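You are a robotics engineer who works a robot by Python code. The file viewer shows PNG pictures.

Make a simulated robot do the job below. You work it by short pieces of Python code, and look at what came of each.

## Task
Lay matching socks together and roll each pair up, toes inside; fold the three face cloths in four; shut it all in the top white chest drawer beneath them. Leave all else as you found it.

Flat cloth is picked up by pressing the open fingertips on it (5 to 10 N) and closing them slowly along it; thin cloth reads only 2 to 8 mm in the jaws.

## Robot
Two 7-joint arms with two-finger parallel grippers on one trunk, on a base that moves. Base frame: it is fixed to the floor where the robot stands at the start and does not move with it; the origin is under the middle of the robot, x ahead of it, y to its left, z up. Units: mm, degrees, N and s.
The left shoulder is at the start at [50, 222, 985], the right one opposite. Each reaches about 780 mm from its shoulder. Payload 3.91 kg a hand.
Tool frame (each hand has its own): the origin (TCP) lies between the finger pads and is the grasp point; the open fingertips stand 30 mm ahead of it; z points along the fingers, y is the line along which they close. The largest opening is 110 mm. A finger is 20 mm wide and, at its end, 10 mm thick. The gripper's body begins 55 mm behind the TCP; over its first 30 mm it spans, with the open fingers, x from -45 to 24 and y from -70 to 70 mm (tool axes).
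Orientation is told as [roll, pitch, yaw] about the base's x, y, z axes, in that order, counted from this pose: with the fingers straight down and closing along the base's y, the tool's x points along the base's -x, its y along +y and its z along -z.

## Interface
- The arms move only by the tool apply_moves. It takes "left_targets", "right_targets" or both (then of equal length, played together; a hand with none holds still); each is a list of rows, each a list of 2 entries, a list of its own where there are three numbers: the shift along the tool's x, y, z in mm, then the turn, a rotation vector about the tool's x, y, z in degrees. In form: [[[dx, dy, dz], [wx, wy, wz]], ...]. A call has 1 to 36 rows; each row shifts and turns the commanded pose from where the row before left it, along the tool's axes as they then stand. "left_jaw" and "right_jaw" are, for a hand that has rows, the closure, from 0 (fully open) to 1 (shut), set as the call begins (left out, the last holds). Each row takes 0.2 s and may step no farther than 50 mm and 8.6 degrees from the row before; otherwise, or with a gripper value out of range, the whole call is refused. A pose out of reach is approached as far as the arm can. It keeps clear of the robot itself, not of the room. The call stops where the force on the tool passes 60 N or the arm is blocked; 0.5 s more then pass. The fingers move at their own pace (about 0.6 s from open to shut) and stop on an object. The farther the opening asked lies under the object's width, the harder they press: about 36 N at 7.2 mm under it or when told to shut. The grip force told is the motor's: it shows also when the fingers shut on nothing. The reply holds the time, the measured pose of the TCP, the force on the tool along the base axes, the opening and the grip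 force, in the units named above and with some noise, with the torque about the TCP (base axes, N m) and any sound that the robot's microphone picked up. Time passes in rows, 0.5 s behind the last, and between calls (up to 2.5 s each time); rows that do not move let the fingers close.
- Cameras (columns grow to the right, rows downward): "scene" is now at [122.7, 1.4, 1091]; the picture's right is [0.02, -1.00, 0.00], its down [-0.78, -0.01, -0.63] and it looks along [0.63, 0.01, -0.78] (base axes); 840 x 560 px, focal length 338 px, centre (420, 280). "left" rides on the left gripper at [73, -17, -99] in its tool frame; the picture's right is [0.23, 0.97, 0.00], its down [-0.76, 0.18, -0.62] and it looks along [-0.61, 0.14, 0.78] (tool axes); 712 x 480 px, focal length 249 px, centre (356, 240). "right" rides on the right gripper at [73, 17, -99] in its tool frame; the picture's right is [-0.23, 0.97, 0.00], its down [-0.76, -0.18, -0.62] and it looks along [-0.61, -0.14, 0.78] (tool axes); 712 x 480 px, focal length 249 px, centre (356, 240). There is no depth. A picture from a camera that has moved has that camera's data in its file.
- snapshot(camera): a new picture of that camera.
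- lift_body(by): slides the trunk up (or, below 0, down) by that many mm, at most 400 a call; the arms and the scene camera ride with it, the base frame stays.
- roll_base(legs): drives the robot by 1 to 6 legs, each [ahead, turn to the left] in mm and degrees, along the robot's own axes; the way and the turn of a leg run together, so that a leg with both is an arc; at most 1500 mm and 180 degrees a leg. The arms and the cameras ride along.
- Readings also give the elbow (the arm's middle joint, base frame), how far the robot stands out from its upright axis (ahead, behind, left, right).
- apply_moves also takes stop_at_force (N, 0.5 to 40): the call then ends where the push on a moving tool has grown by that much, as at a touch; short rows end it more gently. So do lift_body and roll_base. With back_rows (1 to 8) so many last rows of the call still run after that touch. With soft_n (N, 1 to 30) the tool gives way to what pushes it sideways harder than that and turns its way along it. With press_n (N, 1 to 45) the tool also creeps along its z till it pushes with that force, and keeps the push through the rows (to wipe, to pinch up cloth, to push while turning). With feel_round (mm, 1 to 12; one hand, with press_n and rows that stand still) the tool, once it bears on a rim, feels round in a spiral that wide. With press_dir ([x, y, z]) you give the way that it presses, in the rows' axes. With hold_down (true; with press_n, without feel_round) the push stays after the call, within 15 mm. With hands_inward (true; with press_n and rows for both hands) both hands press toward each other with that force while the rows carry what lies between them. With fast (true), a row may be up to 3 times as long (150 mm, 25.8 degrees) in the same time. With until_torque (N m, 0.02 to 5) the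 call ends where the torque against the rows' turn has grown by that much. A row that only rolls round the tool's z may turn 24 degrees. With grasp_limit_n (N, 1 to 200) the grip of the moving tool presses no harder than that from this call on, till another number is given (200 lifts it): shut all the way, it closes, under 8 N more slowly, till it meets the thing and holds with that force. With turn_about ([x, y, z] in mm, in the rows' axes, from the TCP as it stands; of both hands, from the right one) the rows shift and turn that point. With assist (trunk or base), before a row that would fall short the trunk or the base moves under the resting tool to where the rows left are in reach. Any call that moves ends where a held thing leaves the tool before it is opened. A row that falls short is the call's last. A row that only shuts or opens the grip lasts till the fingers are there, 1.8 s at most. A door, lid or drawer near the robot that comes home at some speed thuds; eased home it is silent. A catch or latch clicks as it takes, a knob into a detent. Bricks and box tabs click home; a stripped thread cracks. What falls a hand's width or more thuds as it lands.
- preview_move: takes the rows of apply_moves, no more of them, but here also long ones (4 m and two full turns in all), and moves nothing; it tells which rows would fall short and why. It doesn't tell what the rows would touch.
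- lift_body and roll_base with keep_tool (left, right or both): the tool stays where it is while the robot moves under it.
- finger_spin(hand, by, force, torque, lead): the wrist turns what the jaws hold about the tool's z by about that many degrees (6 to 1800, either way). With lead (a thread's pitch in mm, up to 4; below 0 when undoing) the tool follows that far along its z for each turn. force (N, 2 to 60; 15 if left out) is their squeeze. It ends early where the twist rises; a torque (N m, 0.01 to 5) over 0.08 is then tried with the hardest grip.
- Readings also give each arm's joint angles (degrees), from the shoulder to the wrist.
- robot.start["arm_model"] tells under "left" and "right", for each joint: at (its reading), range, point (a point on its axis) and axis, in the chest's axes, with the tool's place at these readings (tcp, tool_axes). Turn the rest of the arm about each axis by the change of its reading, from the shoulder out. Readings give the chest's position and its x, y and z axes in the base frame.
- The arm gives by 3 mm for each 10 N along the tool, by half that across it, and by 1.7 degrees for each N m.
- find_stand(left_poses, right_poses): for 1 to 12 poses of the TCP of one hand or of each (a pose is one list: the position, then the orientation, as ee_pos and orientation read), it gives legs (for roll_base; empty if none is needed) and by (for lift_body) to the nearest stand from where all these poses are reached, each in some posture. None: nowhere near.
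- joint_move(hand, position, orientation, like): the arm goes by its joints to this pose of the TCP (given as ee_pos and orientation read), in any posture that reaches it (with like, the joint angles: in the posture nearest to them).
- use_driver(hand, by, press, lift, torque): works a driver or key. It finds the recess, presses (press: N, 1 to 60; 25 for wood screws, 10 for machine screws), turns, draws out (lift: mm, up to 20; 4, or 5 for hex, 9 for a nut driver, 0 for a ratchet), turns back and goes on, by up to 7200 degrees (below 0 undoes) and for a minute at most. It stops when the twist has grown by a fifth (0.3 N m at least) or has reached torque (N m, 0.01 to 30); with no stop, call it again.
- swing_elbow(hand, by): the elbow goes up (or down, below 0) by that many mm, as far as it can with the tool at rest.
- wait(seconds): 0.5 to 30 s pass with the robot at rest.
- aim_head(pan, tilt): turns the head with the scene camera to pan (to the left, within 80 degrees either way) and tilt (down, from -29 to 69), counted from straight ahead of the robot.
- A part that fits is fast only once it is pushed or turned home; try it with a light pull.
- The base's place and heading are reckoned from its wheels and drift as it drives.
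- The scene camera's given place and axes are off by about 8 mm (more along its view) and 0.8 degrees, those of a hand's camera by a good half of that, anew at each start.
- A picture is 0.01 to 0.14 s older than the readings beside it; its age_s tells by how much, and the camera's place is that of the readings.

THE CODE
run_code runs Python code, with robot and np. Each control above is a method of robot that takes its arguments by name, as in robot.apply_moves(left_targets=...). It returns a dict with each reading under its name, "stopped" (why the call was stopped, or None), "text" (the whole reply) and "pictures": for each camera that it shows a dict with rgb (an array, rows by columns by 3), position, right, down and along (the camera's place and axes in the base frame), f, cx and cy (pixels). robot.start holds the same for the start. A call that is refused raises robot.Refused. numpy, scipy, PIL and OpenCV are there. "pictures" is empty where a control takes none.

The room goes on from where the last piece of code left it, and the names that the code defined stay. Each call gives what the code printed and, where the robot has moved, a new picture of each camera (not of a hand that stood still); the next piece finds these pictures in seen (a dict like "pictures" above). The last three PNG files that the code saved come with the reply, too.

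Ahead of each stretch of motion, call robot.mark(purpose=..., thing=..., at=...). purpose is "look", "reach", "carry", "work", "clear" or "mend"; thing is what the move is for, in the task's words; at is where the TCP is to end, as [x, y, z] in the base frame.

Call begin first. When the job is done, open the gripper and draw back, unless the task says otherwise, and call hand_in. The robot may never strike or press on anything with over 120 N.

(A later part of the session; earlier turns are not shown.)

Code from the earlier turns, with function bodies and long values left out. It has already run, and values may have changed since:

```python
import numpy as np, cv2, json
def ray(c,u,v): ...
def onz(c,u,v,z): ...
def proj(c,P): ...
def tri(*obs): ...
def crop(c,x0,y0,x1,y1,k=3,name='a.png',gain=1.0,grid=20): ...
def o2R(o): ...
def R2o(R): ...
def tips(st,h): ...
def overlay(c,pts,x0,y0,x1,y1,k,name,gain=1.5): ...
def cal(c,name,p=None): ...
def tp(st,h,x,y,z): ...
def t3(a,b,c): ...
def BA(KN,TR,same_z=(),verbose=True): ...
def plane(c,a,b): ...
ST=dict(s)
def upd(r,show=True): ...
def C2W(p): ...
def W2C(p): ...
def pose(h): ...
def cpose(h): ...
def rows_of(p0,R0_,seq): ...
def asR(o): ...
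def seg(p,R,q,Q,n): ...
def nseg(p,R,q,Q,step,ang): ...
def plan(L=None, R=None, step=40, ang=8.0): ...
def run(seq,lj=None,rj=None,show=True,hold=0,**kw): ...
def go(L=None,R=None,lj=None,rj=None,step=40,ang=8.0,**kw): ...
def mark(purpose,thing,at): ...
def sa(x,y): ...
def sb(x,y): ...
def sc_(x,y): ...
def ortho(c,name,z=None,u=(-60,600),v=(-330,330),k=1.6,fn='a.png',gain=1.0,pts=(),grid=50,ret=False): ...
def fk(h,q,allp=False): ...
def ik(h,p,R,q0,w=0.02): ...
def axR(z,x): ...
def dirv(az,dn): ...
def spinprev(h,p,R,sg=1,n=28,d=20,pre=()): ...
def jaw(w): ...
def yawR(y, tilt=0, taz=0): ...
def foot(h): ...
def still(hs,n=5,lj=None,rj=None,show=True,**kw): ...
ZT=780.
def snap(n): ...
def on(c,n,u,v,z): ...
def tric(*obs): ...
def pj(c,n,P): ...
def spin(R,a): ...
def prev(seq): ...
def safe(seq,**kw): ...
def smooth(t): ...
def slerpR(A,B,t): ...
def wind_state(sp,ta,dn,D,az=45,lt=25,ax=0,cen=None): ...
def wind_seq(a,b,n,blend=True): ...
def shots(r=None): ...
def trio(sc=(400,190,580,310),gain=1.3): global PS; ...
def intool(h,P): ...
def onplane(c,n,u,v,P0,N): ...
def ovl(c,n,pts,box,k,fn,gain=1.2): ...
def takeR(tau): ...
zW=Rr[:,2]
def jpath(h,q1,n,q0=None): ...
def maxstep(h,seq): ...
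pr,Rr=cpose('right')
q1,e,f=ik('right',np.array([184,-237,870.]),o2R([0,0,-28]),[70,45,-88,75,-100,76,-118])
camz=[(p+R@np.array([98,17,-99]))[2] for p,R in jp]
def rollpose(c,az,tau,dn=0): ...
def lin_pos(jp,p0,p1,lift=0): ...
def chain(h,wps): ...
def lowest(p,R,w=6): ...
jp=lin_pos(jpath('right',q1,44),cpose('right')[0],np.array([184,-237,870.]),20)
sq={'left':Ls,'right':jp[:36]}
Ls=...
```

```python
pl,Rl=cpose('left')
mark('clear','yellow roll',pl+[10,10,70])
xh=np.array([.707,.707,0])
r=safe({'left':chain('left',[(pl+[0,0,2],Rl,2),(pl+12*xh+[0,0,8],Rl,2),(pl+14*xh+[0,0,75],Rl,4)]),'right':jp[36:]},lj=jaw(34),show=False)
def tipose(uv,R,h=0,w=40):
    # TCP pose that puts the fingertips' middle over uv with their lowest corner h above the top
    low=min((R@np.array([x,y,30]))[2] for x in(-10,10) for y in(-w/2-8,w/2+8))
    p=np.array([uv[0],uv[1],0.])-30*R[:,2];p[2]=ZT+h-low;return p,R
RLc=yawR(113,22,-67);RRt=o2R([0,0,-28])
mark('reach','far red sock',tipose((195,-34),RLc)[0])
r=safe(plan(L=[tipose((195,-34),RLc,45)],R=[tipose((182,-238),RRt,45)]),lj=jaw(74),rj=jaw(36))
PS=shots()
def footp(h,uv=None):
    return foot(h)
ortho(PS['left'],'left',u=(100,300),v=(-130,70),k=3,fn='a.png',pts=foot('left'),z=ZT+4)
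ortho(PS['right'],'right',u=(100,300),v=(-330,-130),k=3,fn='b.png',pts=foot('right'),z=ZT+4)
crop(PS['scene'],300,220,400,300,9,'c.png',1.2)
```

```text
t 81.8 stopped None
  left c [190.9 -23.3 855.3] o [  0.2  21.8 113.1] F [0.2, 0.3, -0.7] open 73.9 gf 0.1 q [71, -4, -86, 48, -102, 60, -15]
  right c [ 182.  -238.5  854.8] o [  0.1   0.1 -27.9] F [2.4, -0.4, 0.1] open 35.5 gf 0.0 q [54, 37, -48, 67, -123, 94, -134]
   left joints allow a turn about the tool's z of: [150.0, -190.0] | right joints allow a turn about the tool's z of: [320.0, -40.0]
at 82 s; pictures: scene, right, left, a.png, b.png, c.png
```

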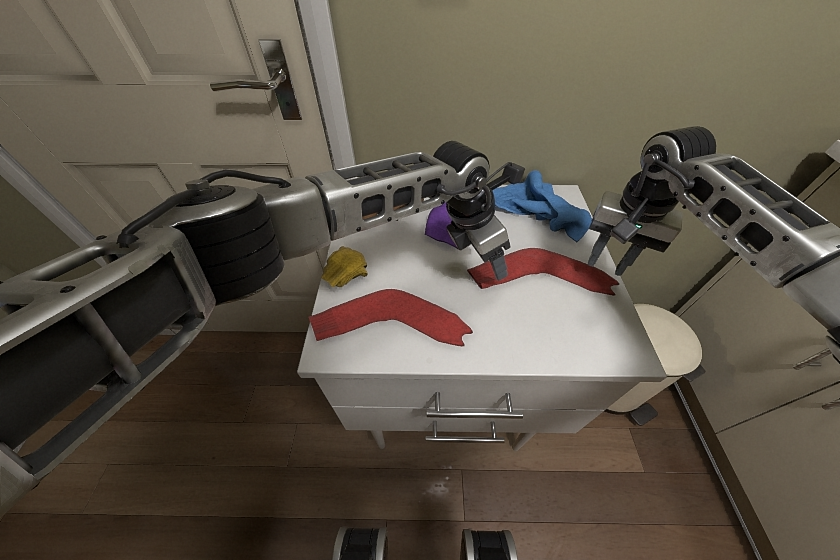

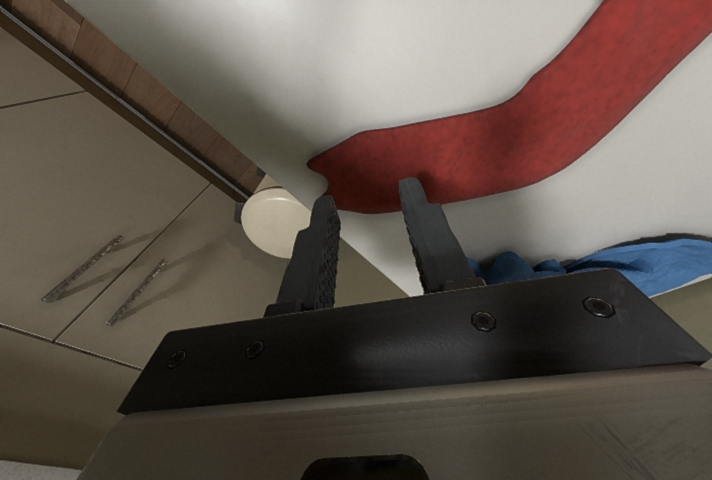

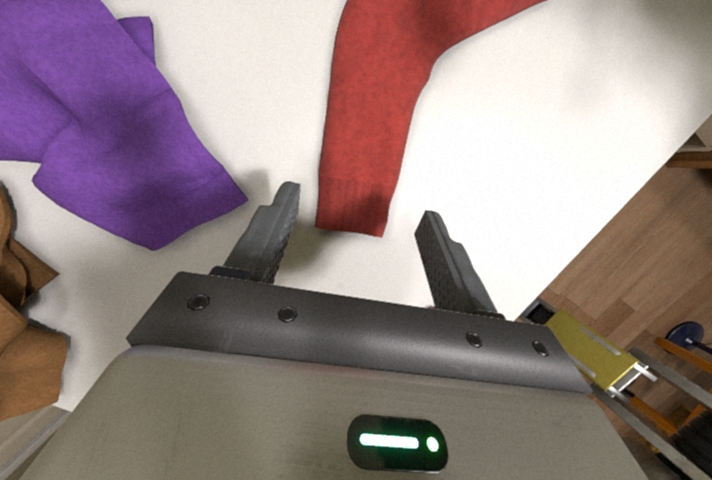

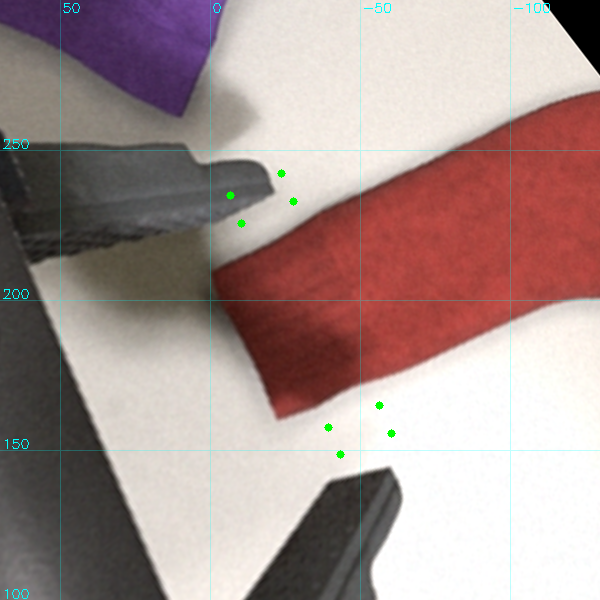

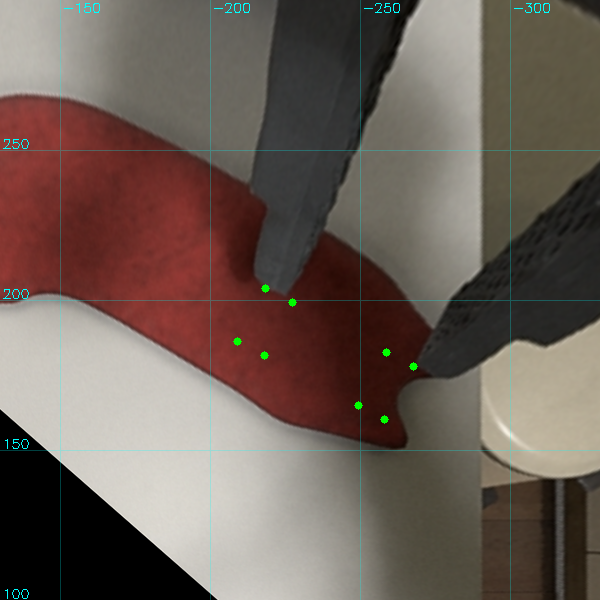

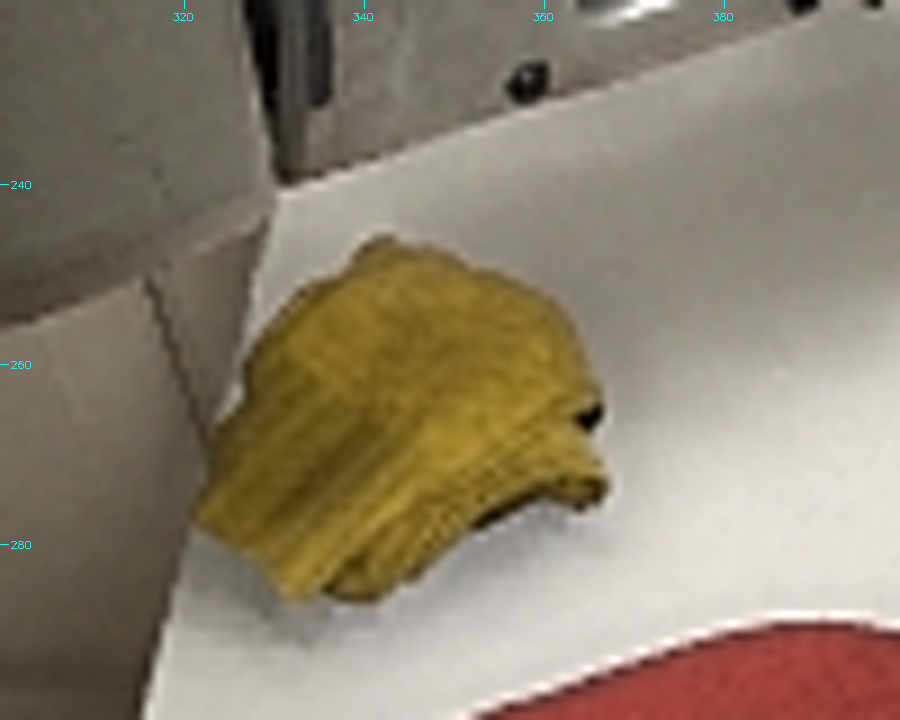

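```python
go(L=[tipose((195,-34),RLc,4,74)],R=[tipose((182,-238),RRt,6)],step=22,show=False)
still(['left','right'],4,press_n=6,show=False)
r=still(['left','right'],5,lj=1,rj=1,press_n=6,grasp_limit_n=20)
mark('carry','far red sock onto the near red sock',tipose((84,256),RLc)[0])
pl,Rl=cpose('left');pr,Rr=cpose('right')
RL2=yawR(116,15,-64)
r=safe(plan(L=[(pl+[0,0,65],Rl,25),tipose((101,255),RL2,60),tipose((84,256),RL2,8)+(20,)],R=[(pr+[0,5,65],Rr,25),tipose((92,60),o2R([0,0,-29]),60),tipose((81,60),o2R([0,0,-29]),7)+(20,)]))
```

```text
t 87.8 stopped None
  left c [191.2 -26.7 811.7] o [  0.1  22.2 113.2] F [-1.9, 0.4, 5.5] open 5.3 gf 22.4 q [67, -9, -87, 38, -102, 56, -21]
  right c [ 182.  -238.   812.2] o [  0.2  -0.5 -28.2] F [0.3, -0.9, 6.6] open 2.4 gf 21.7 q [50, 35, -48, 62, -126, 88, -136]
   left_mean force: [-1.98, 0.51, 5.75] | right_mean force: [0.69, -0.96, 6.12] | left joints allow a turn about the tool's z of: [150.0, -200.0] | right joints allow a turn about the tool's z of: [320.0, -40.0]
t 91.1 stopped None
  left c [ 81.6 263.3 817.2] o [ -0.2  15.  115.9] F [0.9, -0.1, 0.8] open 5.3 gf 22.7 q [65, 51, -91, 102, -108, 59, -11]
  right c [ 80.   59.5 814.4] o [ -0.1  -0.1 -28.7] F [0.7, -0.6, 4.2] open 2.4 gf 22.5 q [50, 12, -68, 83, -130, 96, -90]
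   left joints allow a turn about the tool's z of: [160.0, -190.0] | right joints allow a turn about the tool's z of: [280.0, -90.0]
at 91 s; pictures: scene, right, left
```

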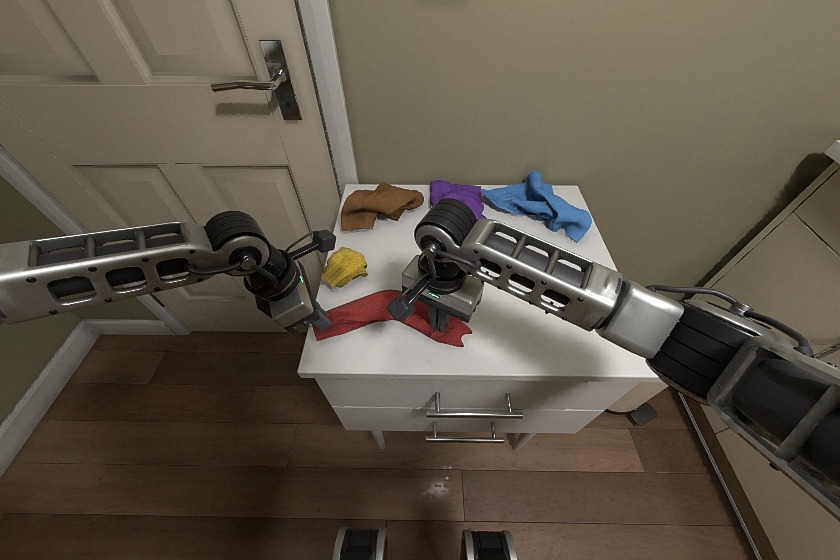

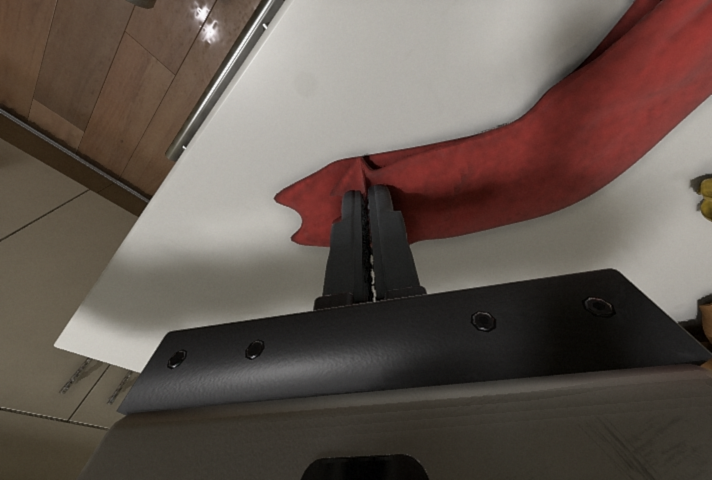

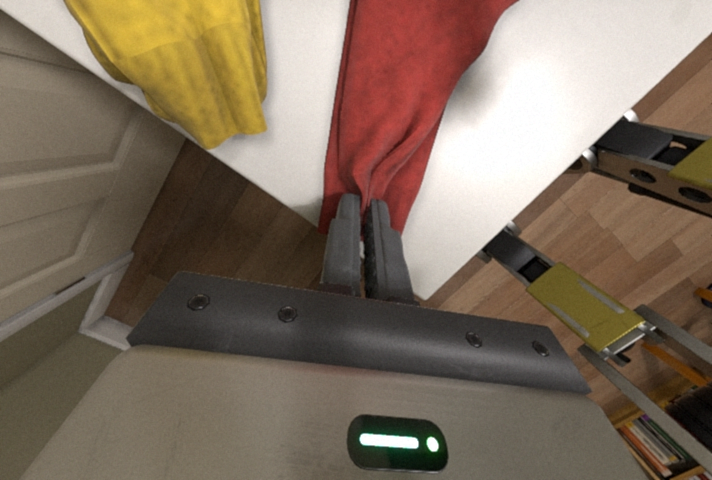

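```python
pl,Rl=cpose('left');pr,Rr=cpose('right')
mark('clear','red socks',pr+[-8,-30,80])
r=go(L=[(pl,Rl),(pl,Rl),tipose((85,255),RL2,3,76)],R=[(pr+[-7,-13,0],Rr,7),(pr+[-7,-13,0],Rr),(pr+[-8,-30,80],Rr,27)],lj=jaw(76),rj=jaw(38))
trio((290,260,490,370),1.4)
```

```text
t 93.1 stopped None
  left c [ 81.8 262.5 814.7] o [ -0.2  15.  115.9] F [-0.2, -0.3, 0.0] open 76.3 gf 0.0 q [65, 51, -91, 102, -108, 59, -11]
  right c [ 72.5  29.1 892.8] o [ -0.3  -0.1 -29. ] F [1.3, 0.3, 0.6] open 38.4 gf 0.0 q [59, 20, -68, 96, -119, 102, -84]
   left joints allow a turn about the tool's z of: [160.0, -190.0] | right joints allow a turn about the tool's z of: [260.0, -90.0]
at 93 s; pictures: scene, right, left, a.png
```

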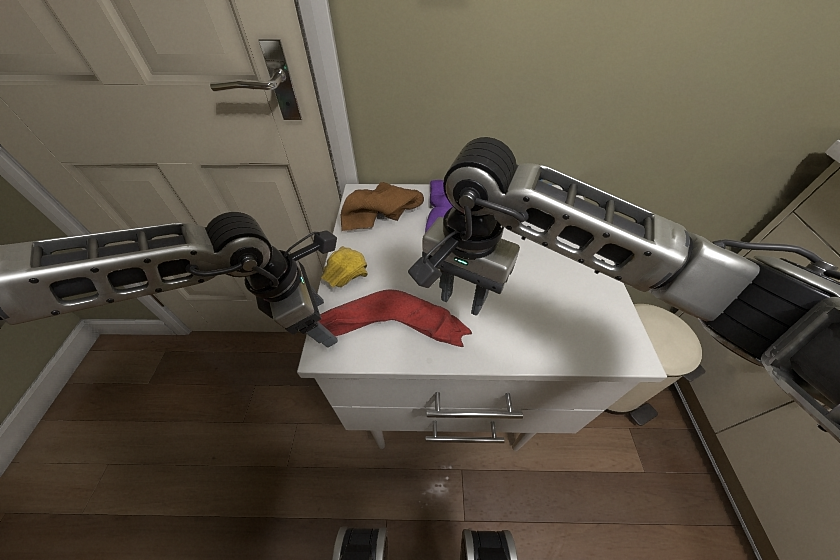

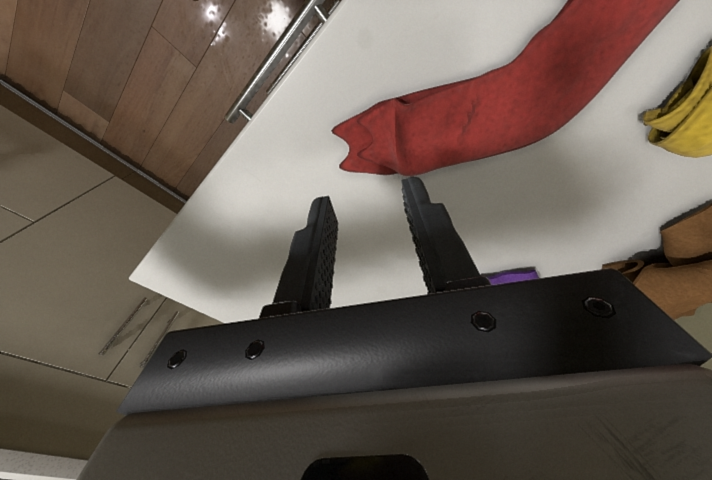

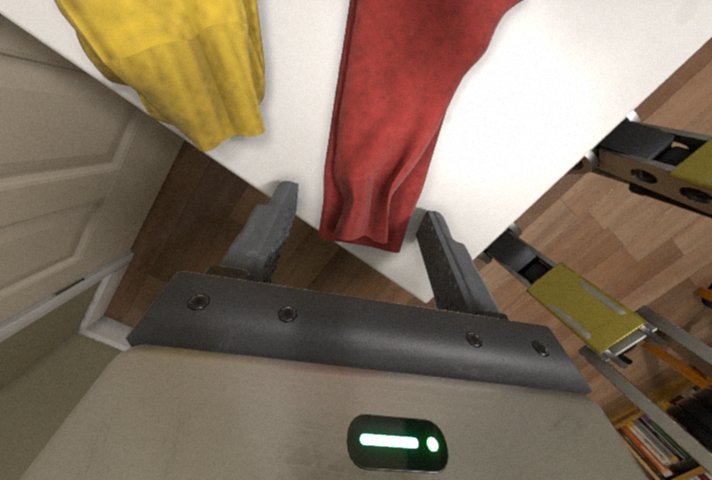

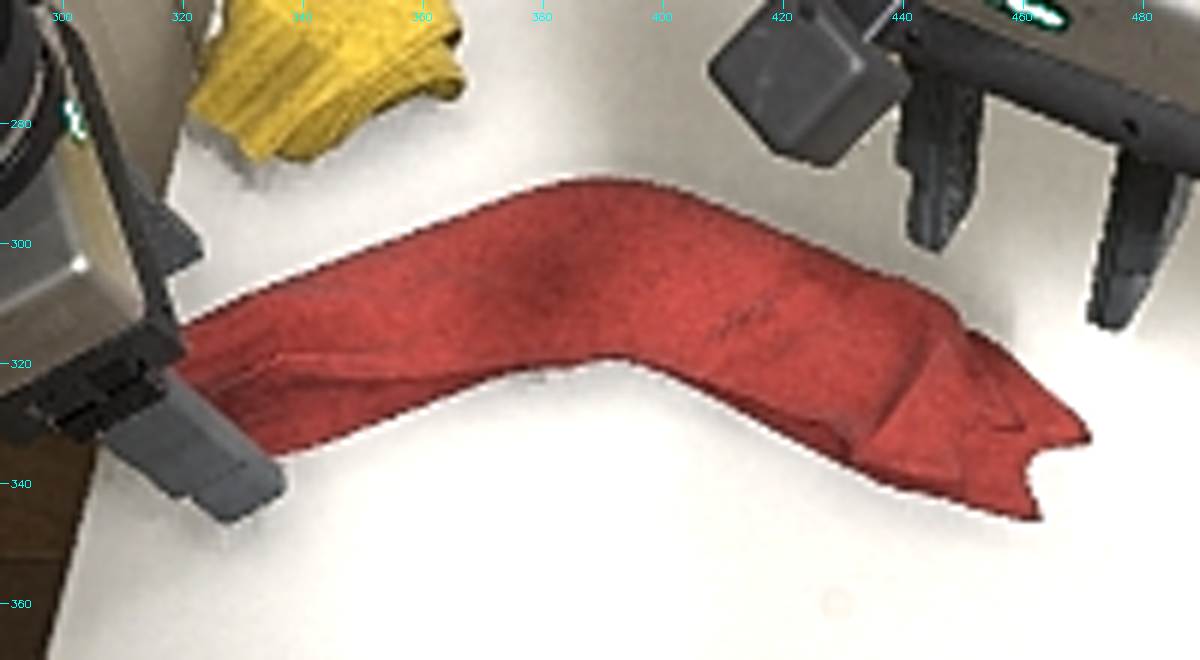

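```python
mark('reach','cuffs of the red pair',tipose((85,255),RL2)[0])
still(['left'],3,press_n=6,show=False)
r=still(['left'],5,lj=1,press_n=6,grasp_limit_n=25)
RW=axR(dirv(43,28),[0,0,-1]);pre=np.array([112,-22,945.])-105*RW[:,2]
Ls=chain('left',[((88,240,880),RL2,3),((95,190,1000),yawR(128,10,-52),6),((108,110,1110),yawR(142,4,-38),6),((119,20,1150),yawR(150),6)])
Rs=chain('right',[((60,-60,940),slerpR(cpose('right')[1],RW,.4),9),(pre,RW,12)])
print(maxstep('left',Ls),maxstep('right',Rs))
mark('work','red pair',[119,20,1150])
r=safe({'left':Ls,'right':Rs},rj=jaw(62))
```

```text
t 97.3 stopped None
  left c [ 82.6 260.7 811.6] o [  0.   14.7 115.7] F [-0.3, 0.3, 5.7] open 6.7 gf 25.1 q [64, 50, -91, 101, -108, 59, -11]
  right c [ 72.3  29.2 892.9] o [ -0.2  -0.1 -29. ] F [1.4, 0.4, -0.3] open 38.4 gf 0.1 q [59, 19, -68, 96, -119, 103, -84]
   left_mean force: [-0.33, 0.26, 6.1] | right_mean force: [1.52, 0.35, -0.24] | left joints allow a turn about the tool's z of: [160.0, -190.0]
(np.float64(23.890864792833646), np.float64(2.5376097338999095)) (np.float64(11.291902841631805), np.float64(4.610840846575178))
t 102.0 stopped None
  left c [ 119.5   20.5 1148.2] o [ -0.2   0.2 150.1] F [-0.4, 0.1, -0.4] open 6.5 gf 25.4 q [107, -4, -82, 58, -79, 104, 35]
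  right c [ 44.8 -85.6 994.2] o [  0.7 -61.9  42.5] F [-1.1, 0.8, 1.7] open 62.4 gf 0.0 q [49, 80, -69, 138, -142, 24, -142]
   left joints allow a turn about the tool's z of: [200.0, -140.0] | right joints allow a turn about the tool's z of: [360.0, -50.0]
at 102 s; pictures: scene, right, left
```

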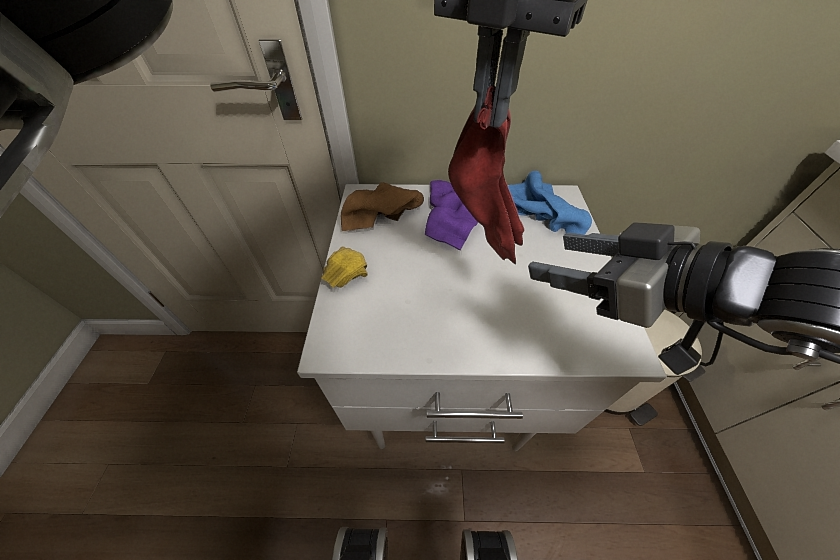

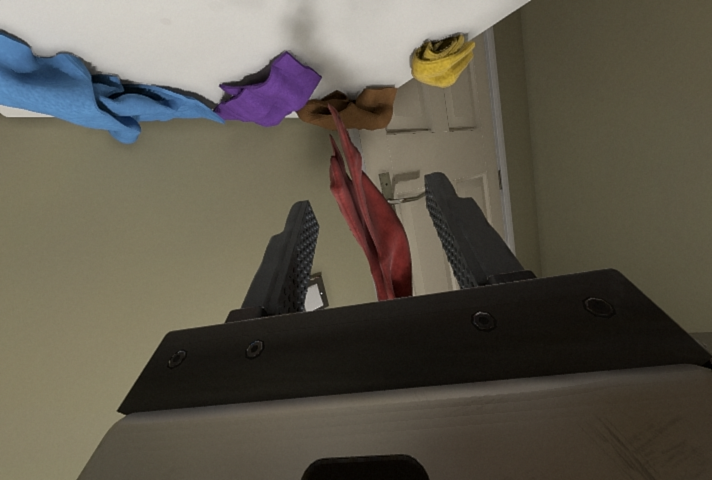

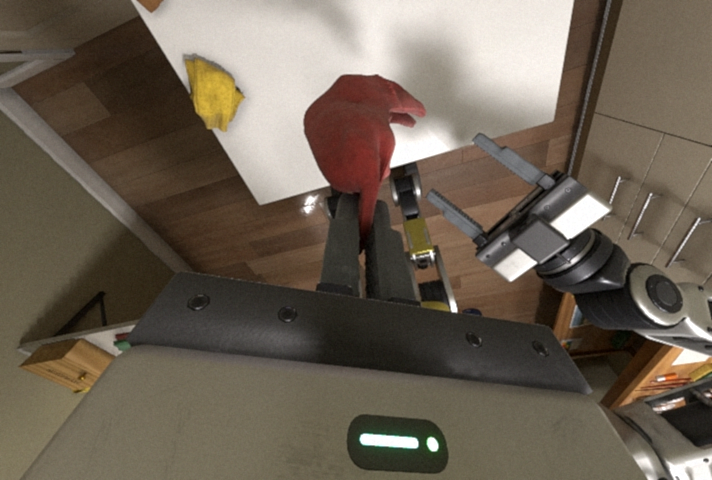

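```python
PS=shots()
crop(PS['scene'],440,150,560,280,7,'a.png',1.5);crop(PS['right'],300,80,440,310,5,'b.png',1.8);crop(PS['left'],290,50,450,220,5,'c.png')
```

```text
at 105 s; pictures: a.png, b.png, c.png
```

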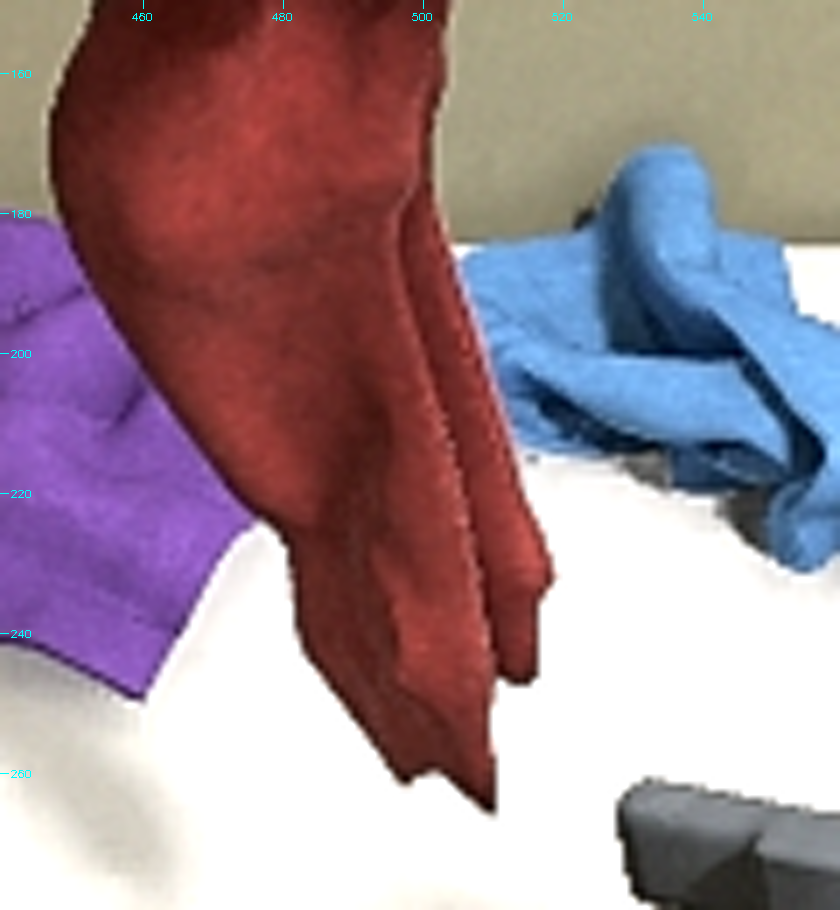

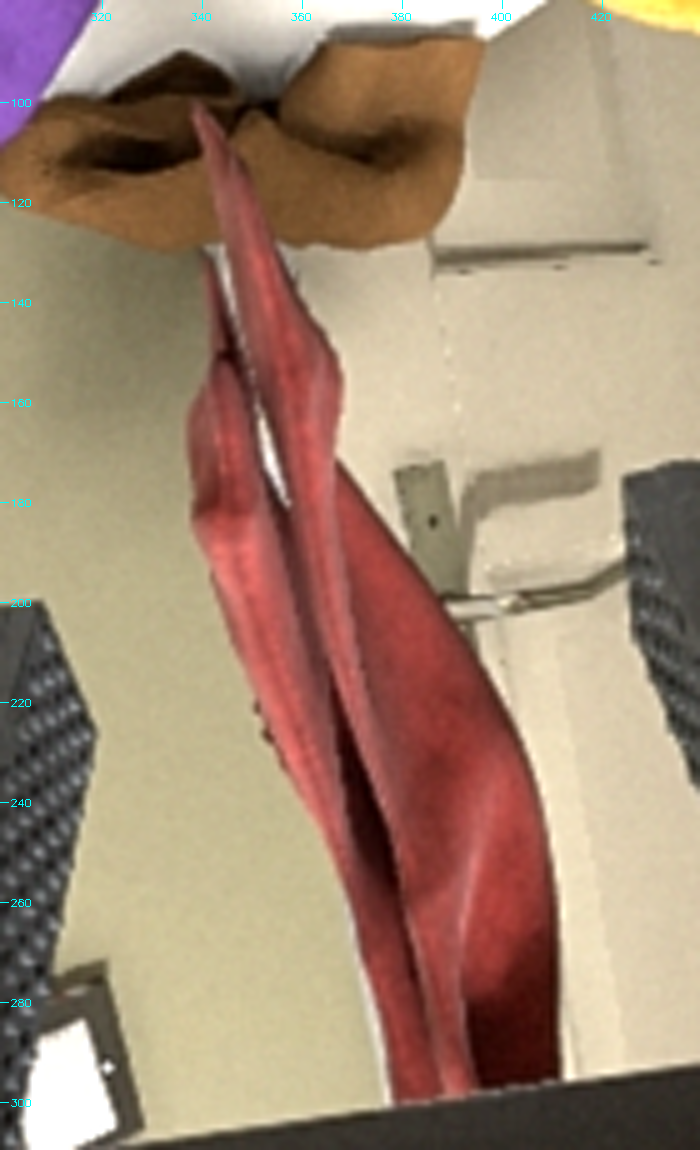

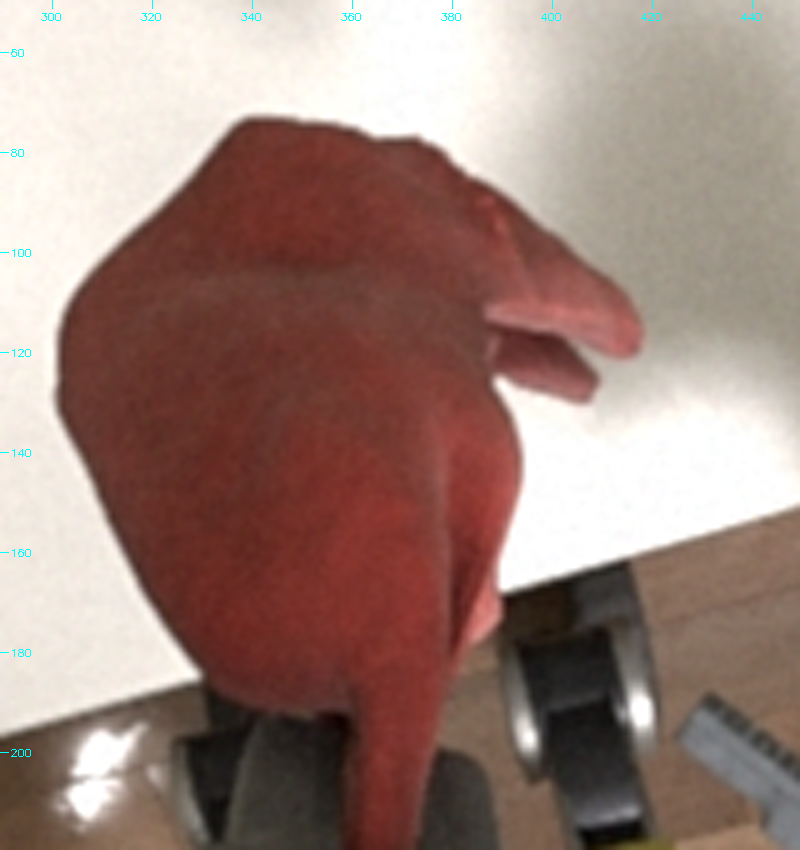

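```python
Sx,Rx,Lx=PS['scene'],PS['right'],PS['left']
for nm,a in[('A',(497.5,262)),('B',(510.3,266.3)),('B2',(515,248))]:
    for b in[(338,99),(346,110),(340,129),(344,150)]:
        print(nm,b,tric((Sx,'scene',*a),(Rx,'right',*b)))
print('ridge',tric((Sx,'scene',518.5,232),(Rx,'right',339,182),(Lx,'left',417,118)))
print('heel',tric((Sx,'scene',447,170),(Lx,'left',301,125)))
print('lowB',tric((Sx,'scene',510.3,266.3),(Lx,'left',408,127)))
```

```text
A (338, 99) (array([125.6, -25.3, 898.8]), [0.7, 0.7])
A (346, 110) (array([118.9, -23.6, 908.3]), [2.2, 2.2])
A (340, 129) (array([119.6, -26.2, 916.4]), [9.2, 9.2])
A (344, 150) (array([112.6, -26.5, 930.2]), [14.5, 14.5])
B (338, 99) (array([107.7, -39.8, 907.9]), [0.4, 0.4])
B (346, 110) (array([102.1, -38. , 916.1]), [1.0, 1.0])
B (340, 129) (array([103. , -40.1, 923.2]), [7.2, 7.2])
B (344, 150) (array([ 97.3, -40. , 935.3]), [12.0, 12.0])
B2 (338, 99) (array([120.1, -41.4, 915.7]), [13.9, 13.9])
B2 (346, 110) (array([114.5, -39.3, 923.7]), [12.2, 12.2])
B2 (340, 129) (array([117.4, -41. , 929.7]), [5.7, 5.7])
B2 (344, 150) (array([112.4, -40.4, 941.5]), [0.3, 0.3])
ridge (array([121.3, -43.1, 963.2]), [1.0, 1.6, 1.4])
heel (array([ 160.8,   57.6, 1033.9]), [0.5, 0.5])
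lowB (array([100.5, -37.3, 916.6]), [0.1, 0.1])
at 105 s; pictures: none, as the robot has not moved
```

```python
CEN=np.array([123,-25,943.])
RW=axR(dirv(43,28),[0,0,-1]);cl=CEN-9*RW[:,2]
mark('reach','toes of the red pair',cl)
r=safe(plan(R=[(cl-50*RW[:,2],RW,25),(cl,RW,18)]))
PS=shots();crop(PS['right'],290,120,450,310,5,'b.png',1.8)
```

```text
t 106.5 stopped None
  left c [ 119.    20.7 1148.3] o [ -0.1   0.2 150.1] F [0.0, -0.1, 0.0] open 6.5 gf 25.2 q [107, -4, -82, 58, -79, 104, 35]
  right c [117.8 -29.2 947. ] o [ -0.7 -61.9  43.7] F [-1.5, 1.6, 2.2] open 62.4 gf 0.1 q [49, 57, -71, 120, -148, 30, -145]
   right joints allow a turn about the tool's z of: [280.0, -50.0]
at 106 s; pictures: scene, right, b.png
```

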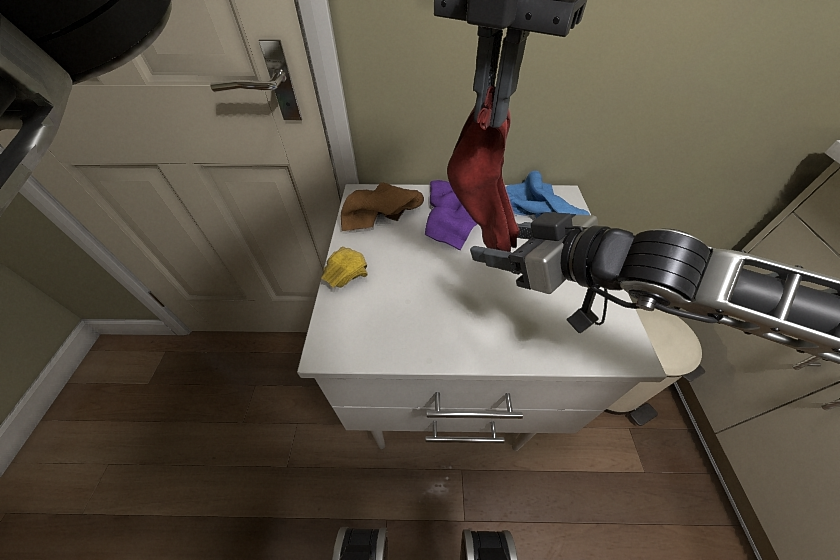

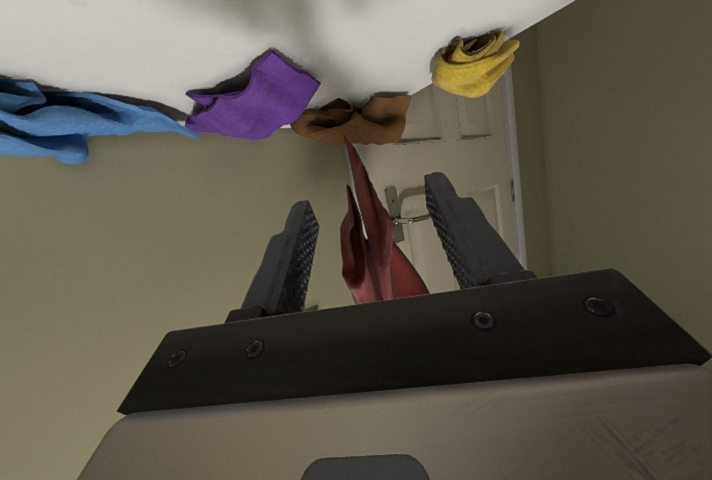

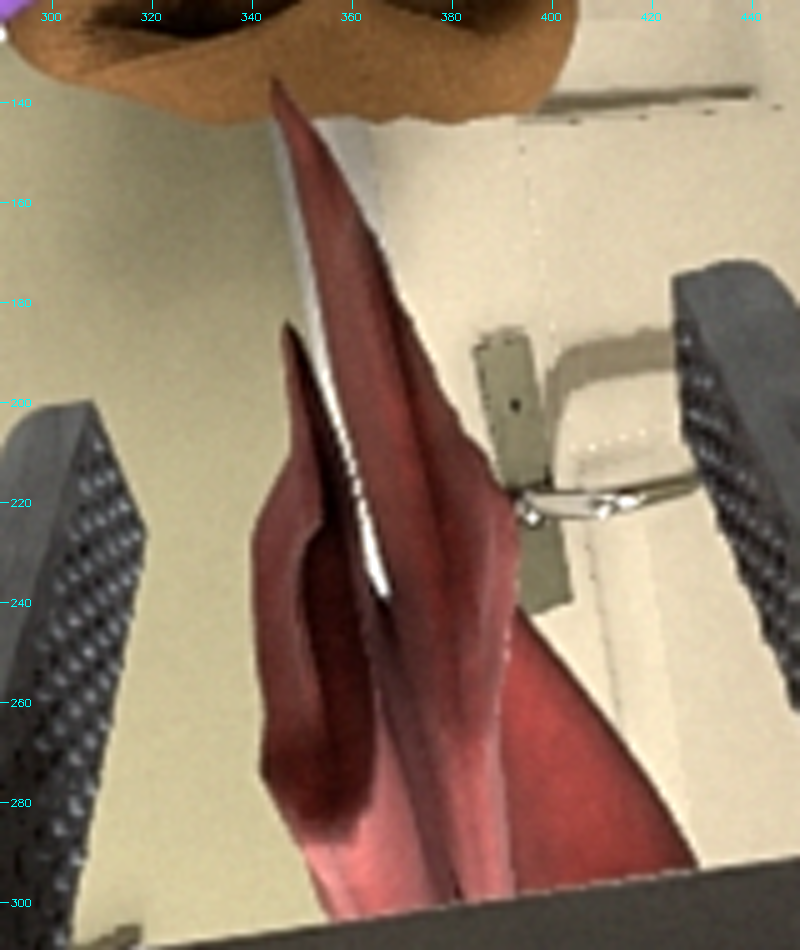

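```python
mark('work','roll up the red pair',cl)
r=still(['right'],1,rj=1,grasp_limit_n=30)
pr,Rr=cpose('right');CEN=pr+8*Rr[:,2]
A0=dict(sp=0,ta=0,dn=28,D=180,lt=0,ax=0);A1=dict(sp=140,ta=65,dn=15,D=134,lt=20,ax=0)
r=safe(wind_seq(A0,A1,20),hold=2)
trio()
```

```text
t 108.6 stopped None
  left c [ 119.1   20.7 1148.2] o [ -0.1   0.2 150.1] F [0.0, -0.1, 0.0] open 6.5 gf 24.6 q [107, -4, -82, 58, -79, 104, 35]
  right c [117.9 -29.3 947. ] o [ -0.7 -61.9  43.7] F [-1.4, 1.9, 2.4] open 3.8 gf 36.1 q [49, 57, -71, 120, -148, 30, -144]
   left_mean force: [0.02, -0.09, 0.01] | right_mean force: [-1.4, 1.7, 2.35] | right joints allow a turn about the tool's z of: [280.0, -50.0]
t 113.2 stopped None
  left c [  44.    81.1 1028.8] o [  0.2  19.9 135.2] F [0.0, -0.3, 1.4] open 6.5 gf 24.6 q [92, 26, -86, 115, -100, 80, 45]
  right c [117.1 -30.8 945.1] o [ 67.4  47.7 -61.9] F [-1.7, 2.7, 1.0] open 3.8 gf 36.3 q [11, 40, -28, 117, -124, 28, -54]
   left_mean force: [0.05, -0.52, 1.15] | right_mean force: [-1.46, 2.42, 1.13] | left joints allow a turn about the tool's z of: [210.0, -130.0] | right joints allow a turn about the tool's z of: [160.0, -170.0]
at 113 s; pictures: scene, right, left, a.png
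```

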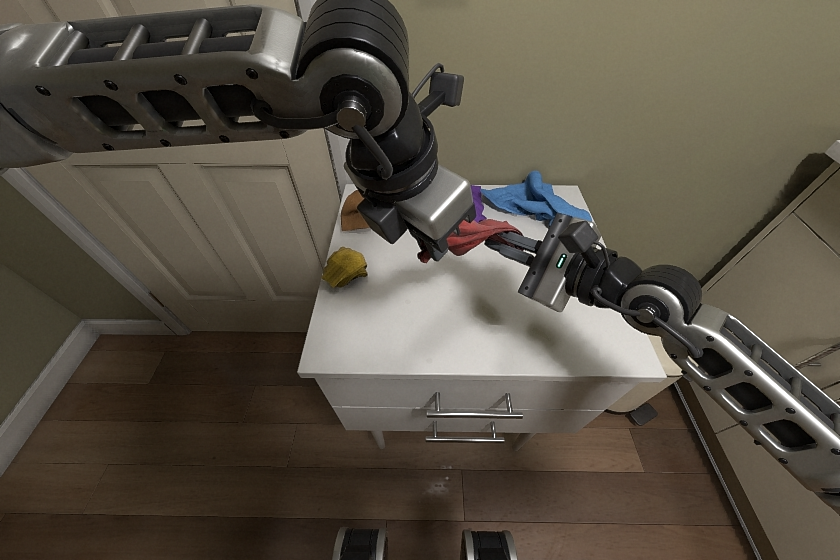

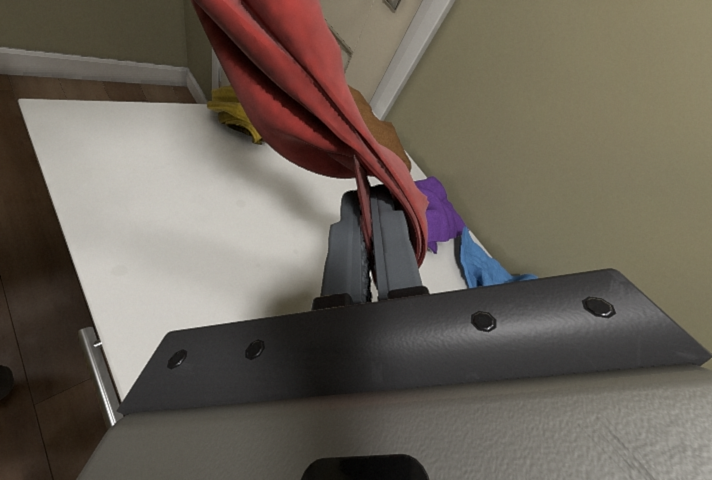

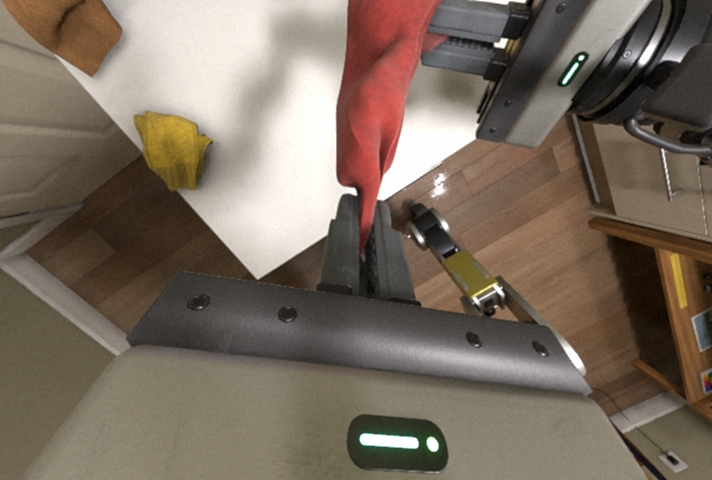

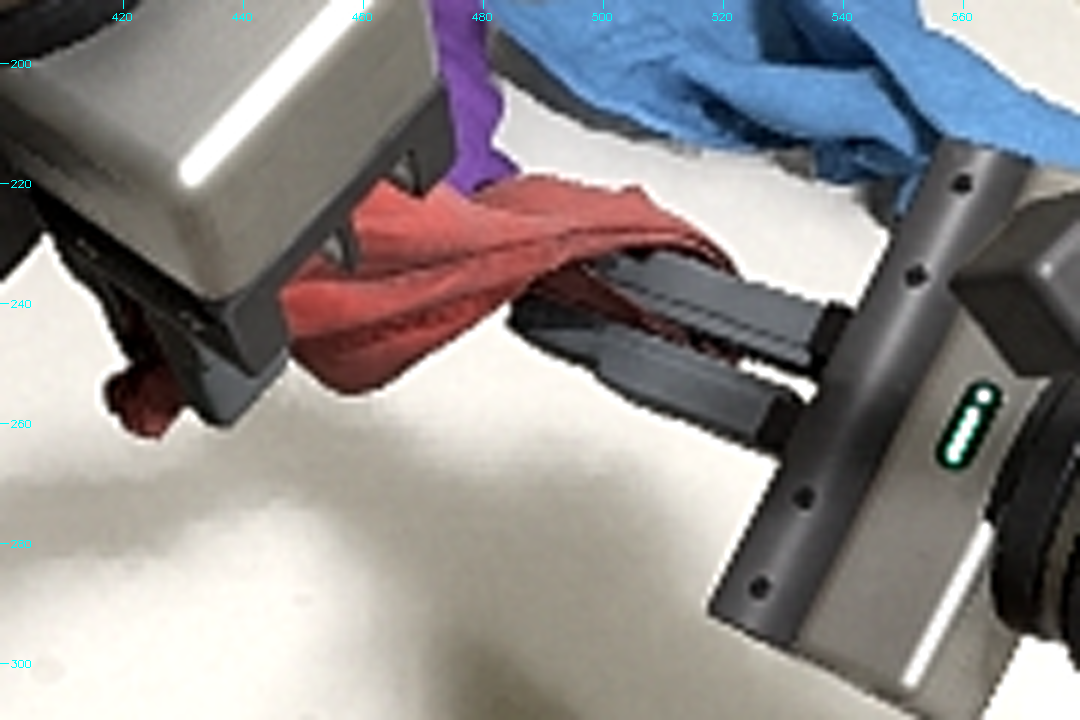

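```python
A2=dict(sp=270,ta=85,dn=15,D=90,lt=30,ax=-14)
r=safe(wind_seq(A1,A2,18),hold=2)
trio()
```

```text
t 117.4 stopped None
  left c [ 43.5  45.8 984.3] o [ -0.1  29.6 135.2] F [2.9, -1.0, -1.2] open 6.5 gf 24.7 q [85, 23, -90, 118, -118, 72, 54]
  right c [117.  -30.5 945.3] o [-75.1  -0.1 134.6] F [-2.3, 2.4, 2.7] open 3.8 gf 35.9 q [1, 7, -1, 117, -125, 58, 47]
   left_mean force: [2.83, -0.96, -1.26] | right_mean force: [-2.41, 2.25, 2.19] | left joints allow a turn about the tool's z of: [290.0, -160.0] | right joints allow a turn about the tool's z of: [30.0, -300.0]
at 117 s; pictures: scene, right, left, a.png
```

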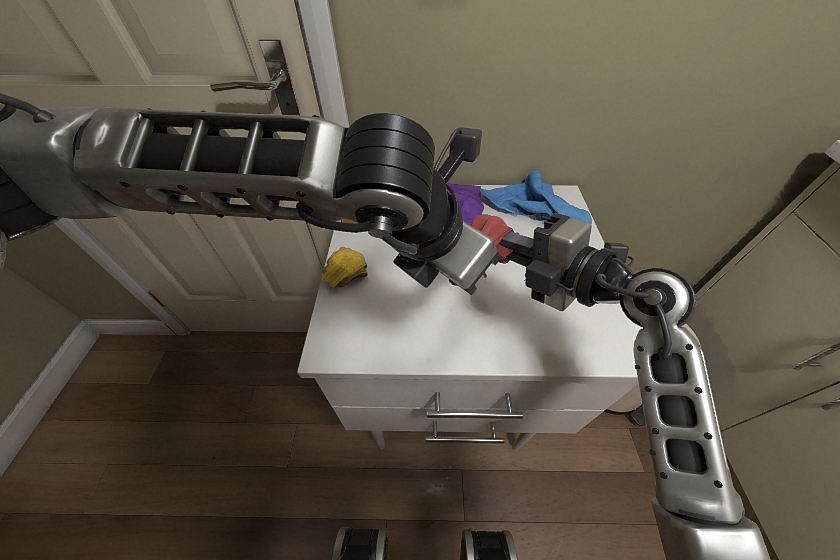

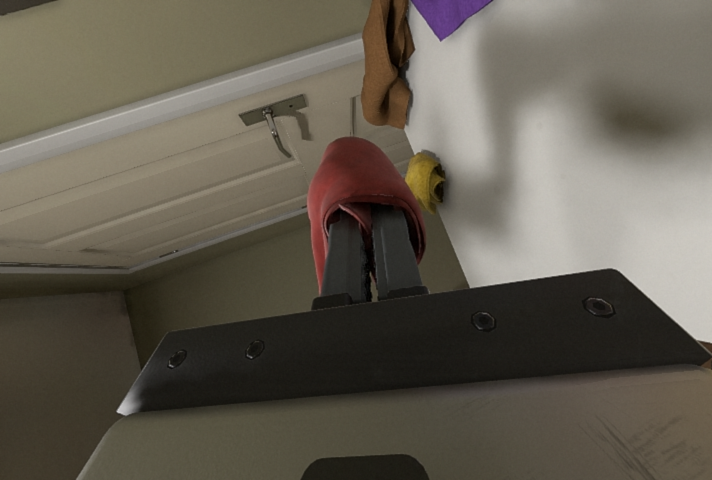

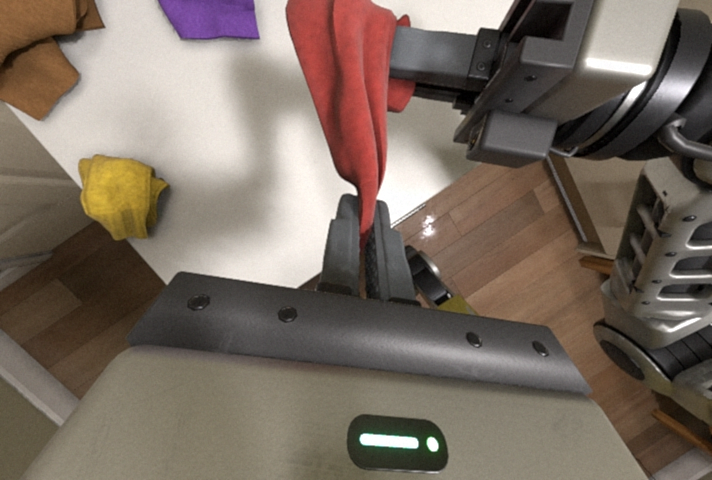

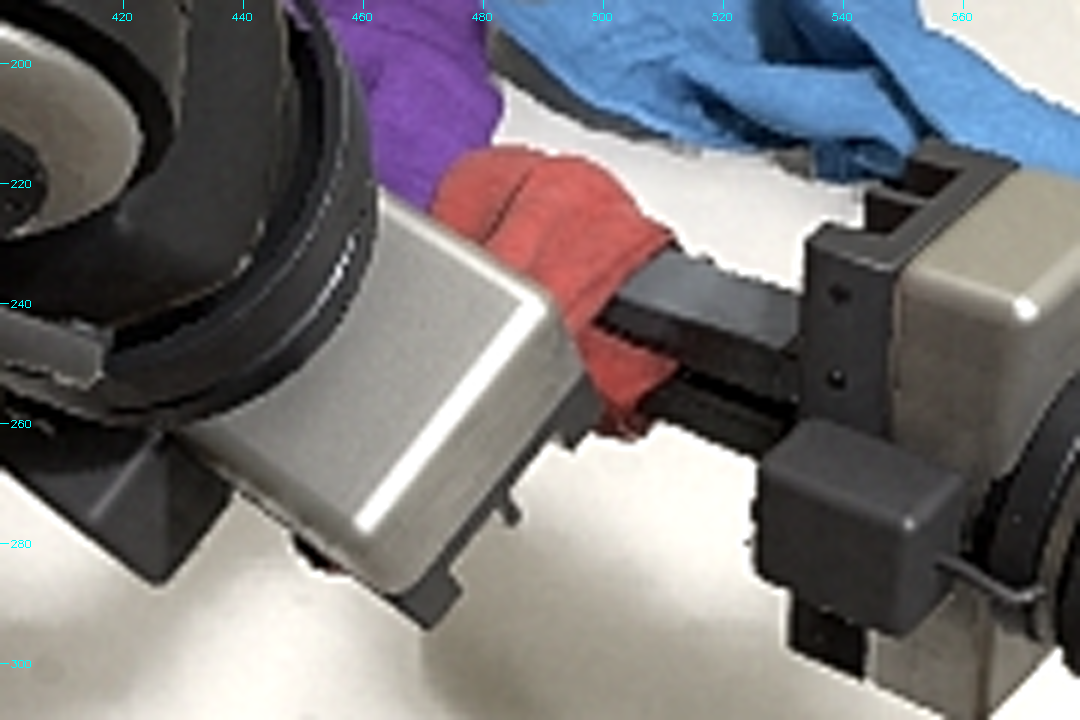

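```python
A2['az']=45;A2['cen']=CEN.copy()
for sp in(405,400,395,388):
    A3=dict(sp=sp,ta=110,dn=8,D=41,lt=38,ax=4,az=45,cen=CEN)
    sq=wind_seq(A2,A3,18)
    if prev(sq):break
print(sp)
r=safe(sq,hold=2)
trio()
pr,Rr=cpose('right');camL=W2C(cal(PS['left'],'left')['position']);N=camL-pr;N-=Rr[:,2]*(N@Rr[:,2]);N/=np.linalg.norm(N)
ovl(PS['left'],'left',[pr+Rr[:,2]*z for z in(-20,0,30,40,50,60)]+foot('right'),(270,20,500,250),4,'b.png',1.0)
```

```text
405
t 121.7 stopped None
  left c [ 80.6  22.9 959. ] o [  0.1  39.1 134.6] F [3.3, -3.5, 4.6] open 6.5 gf 24.4 q [80, 22, -93, 112, -131, 61, 54]
  right c [116.3 -29.  942.6] o [ 78.1 -44.4 -36.3] F [-5.1, 4.0, 1.2] open 3.8 gf 36.2 q [-1, -4, 6, 114, -119, 61, 167]
   left_mean force: [3.32, -3.54, 4.43] | right_mean force: [-4.52, 4.45, 1.15] | left joints allow a turn about the tool's z of: [310.0, -170.0] | right joints allow a turn about the tool's z of: [0.0, -360.0]
at 122 s; pictures: scene, right, left, a.png, b.png
```

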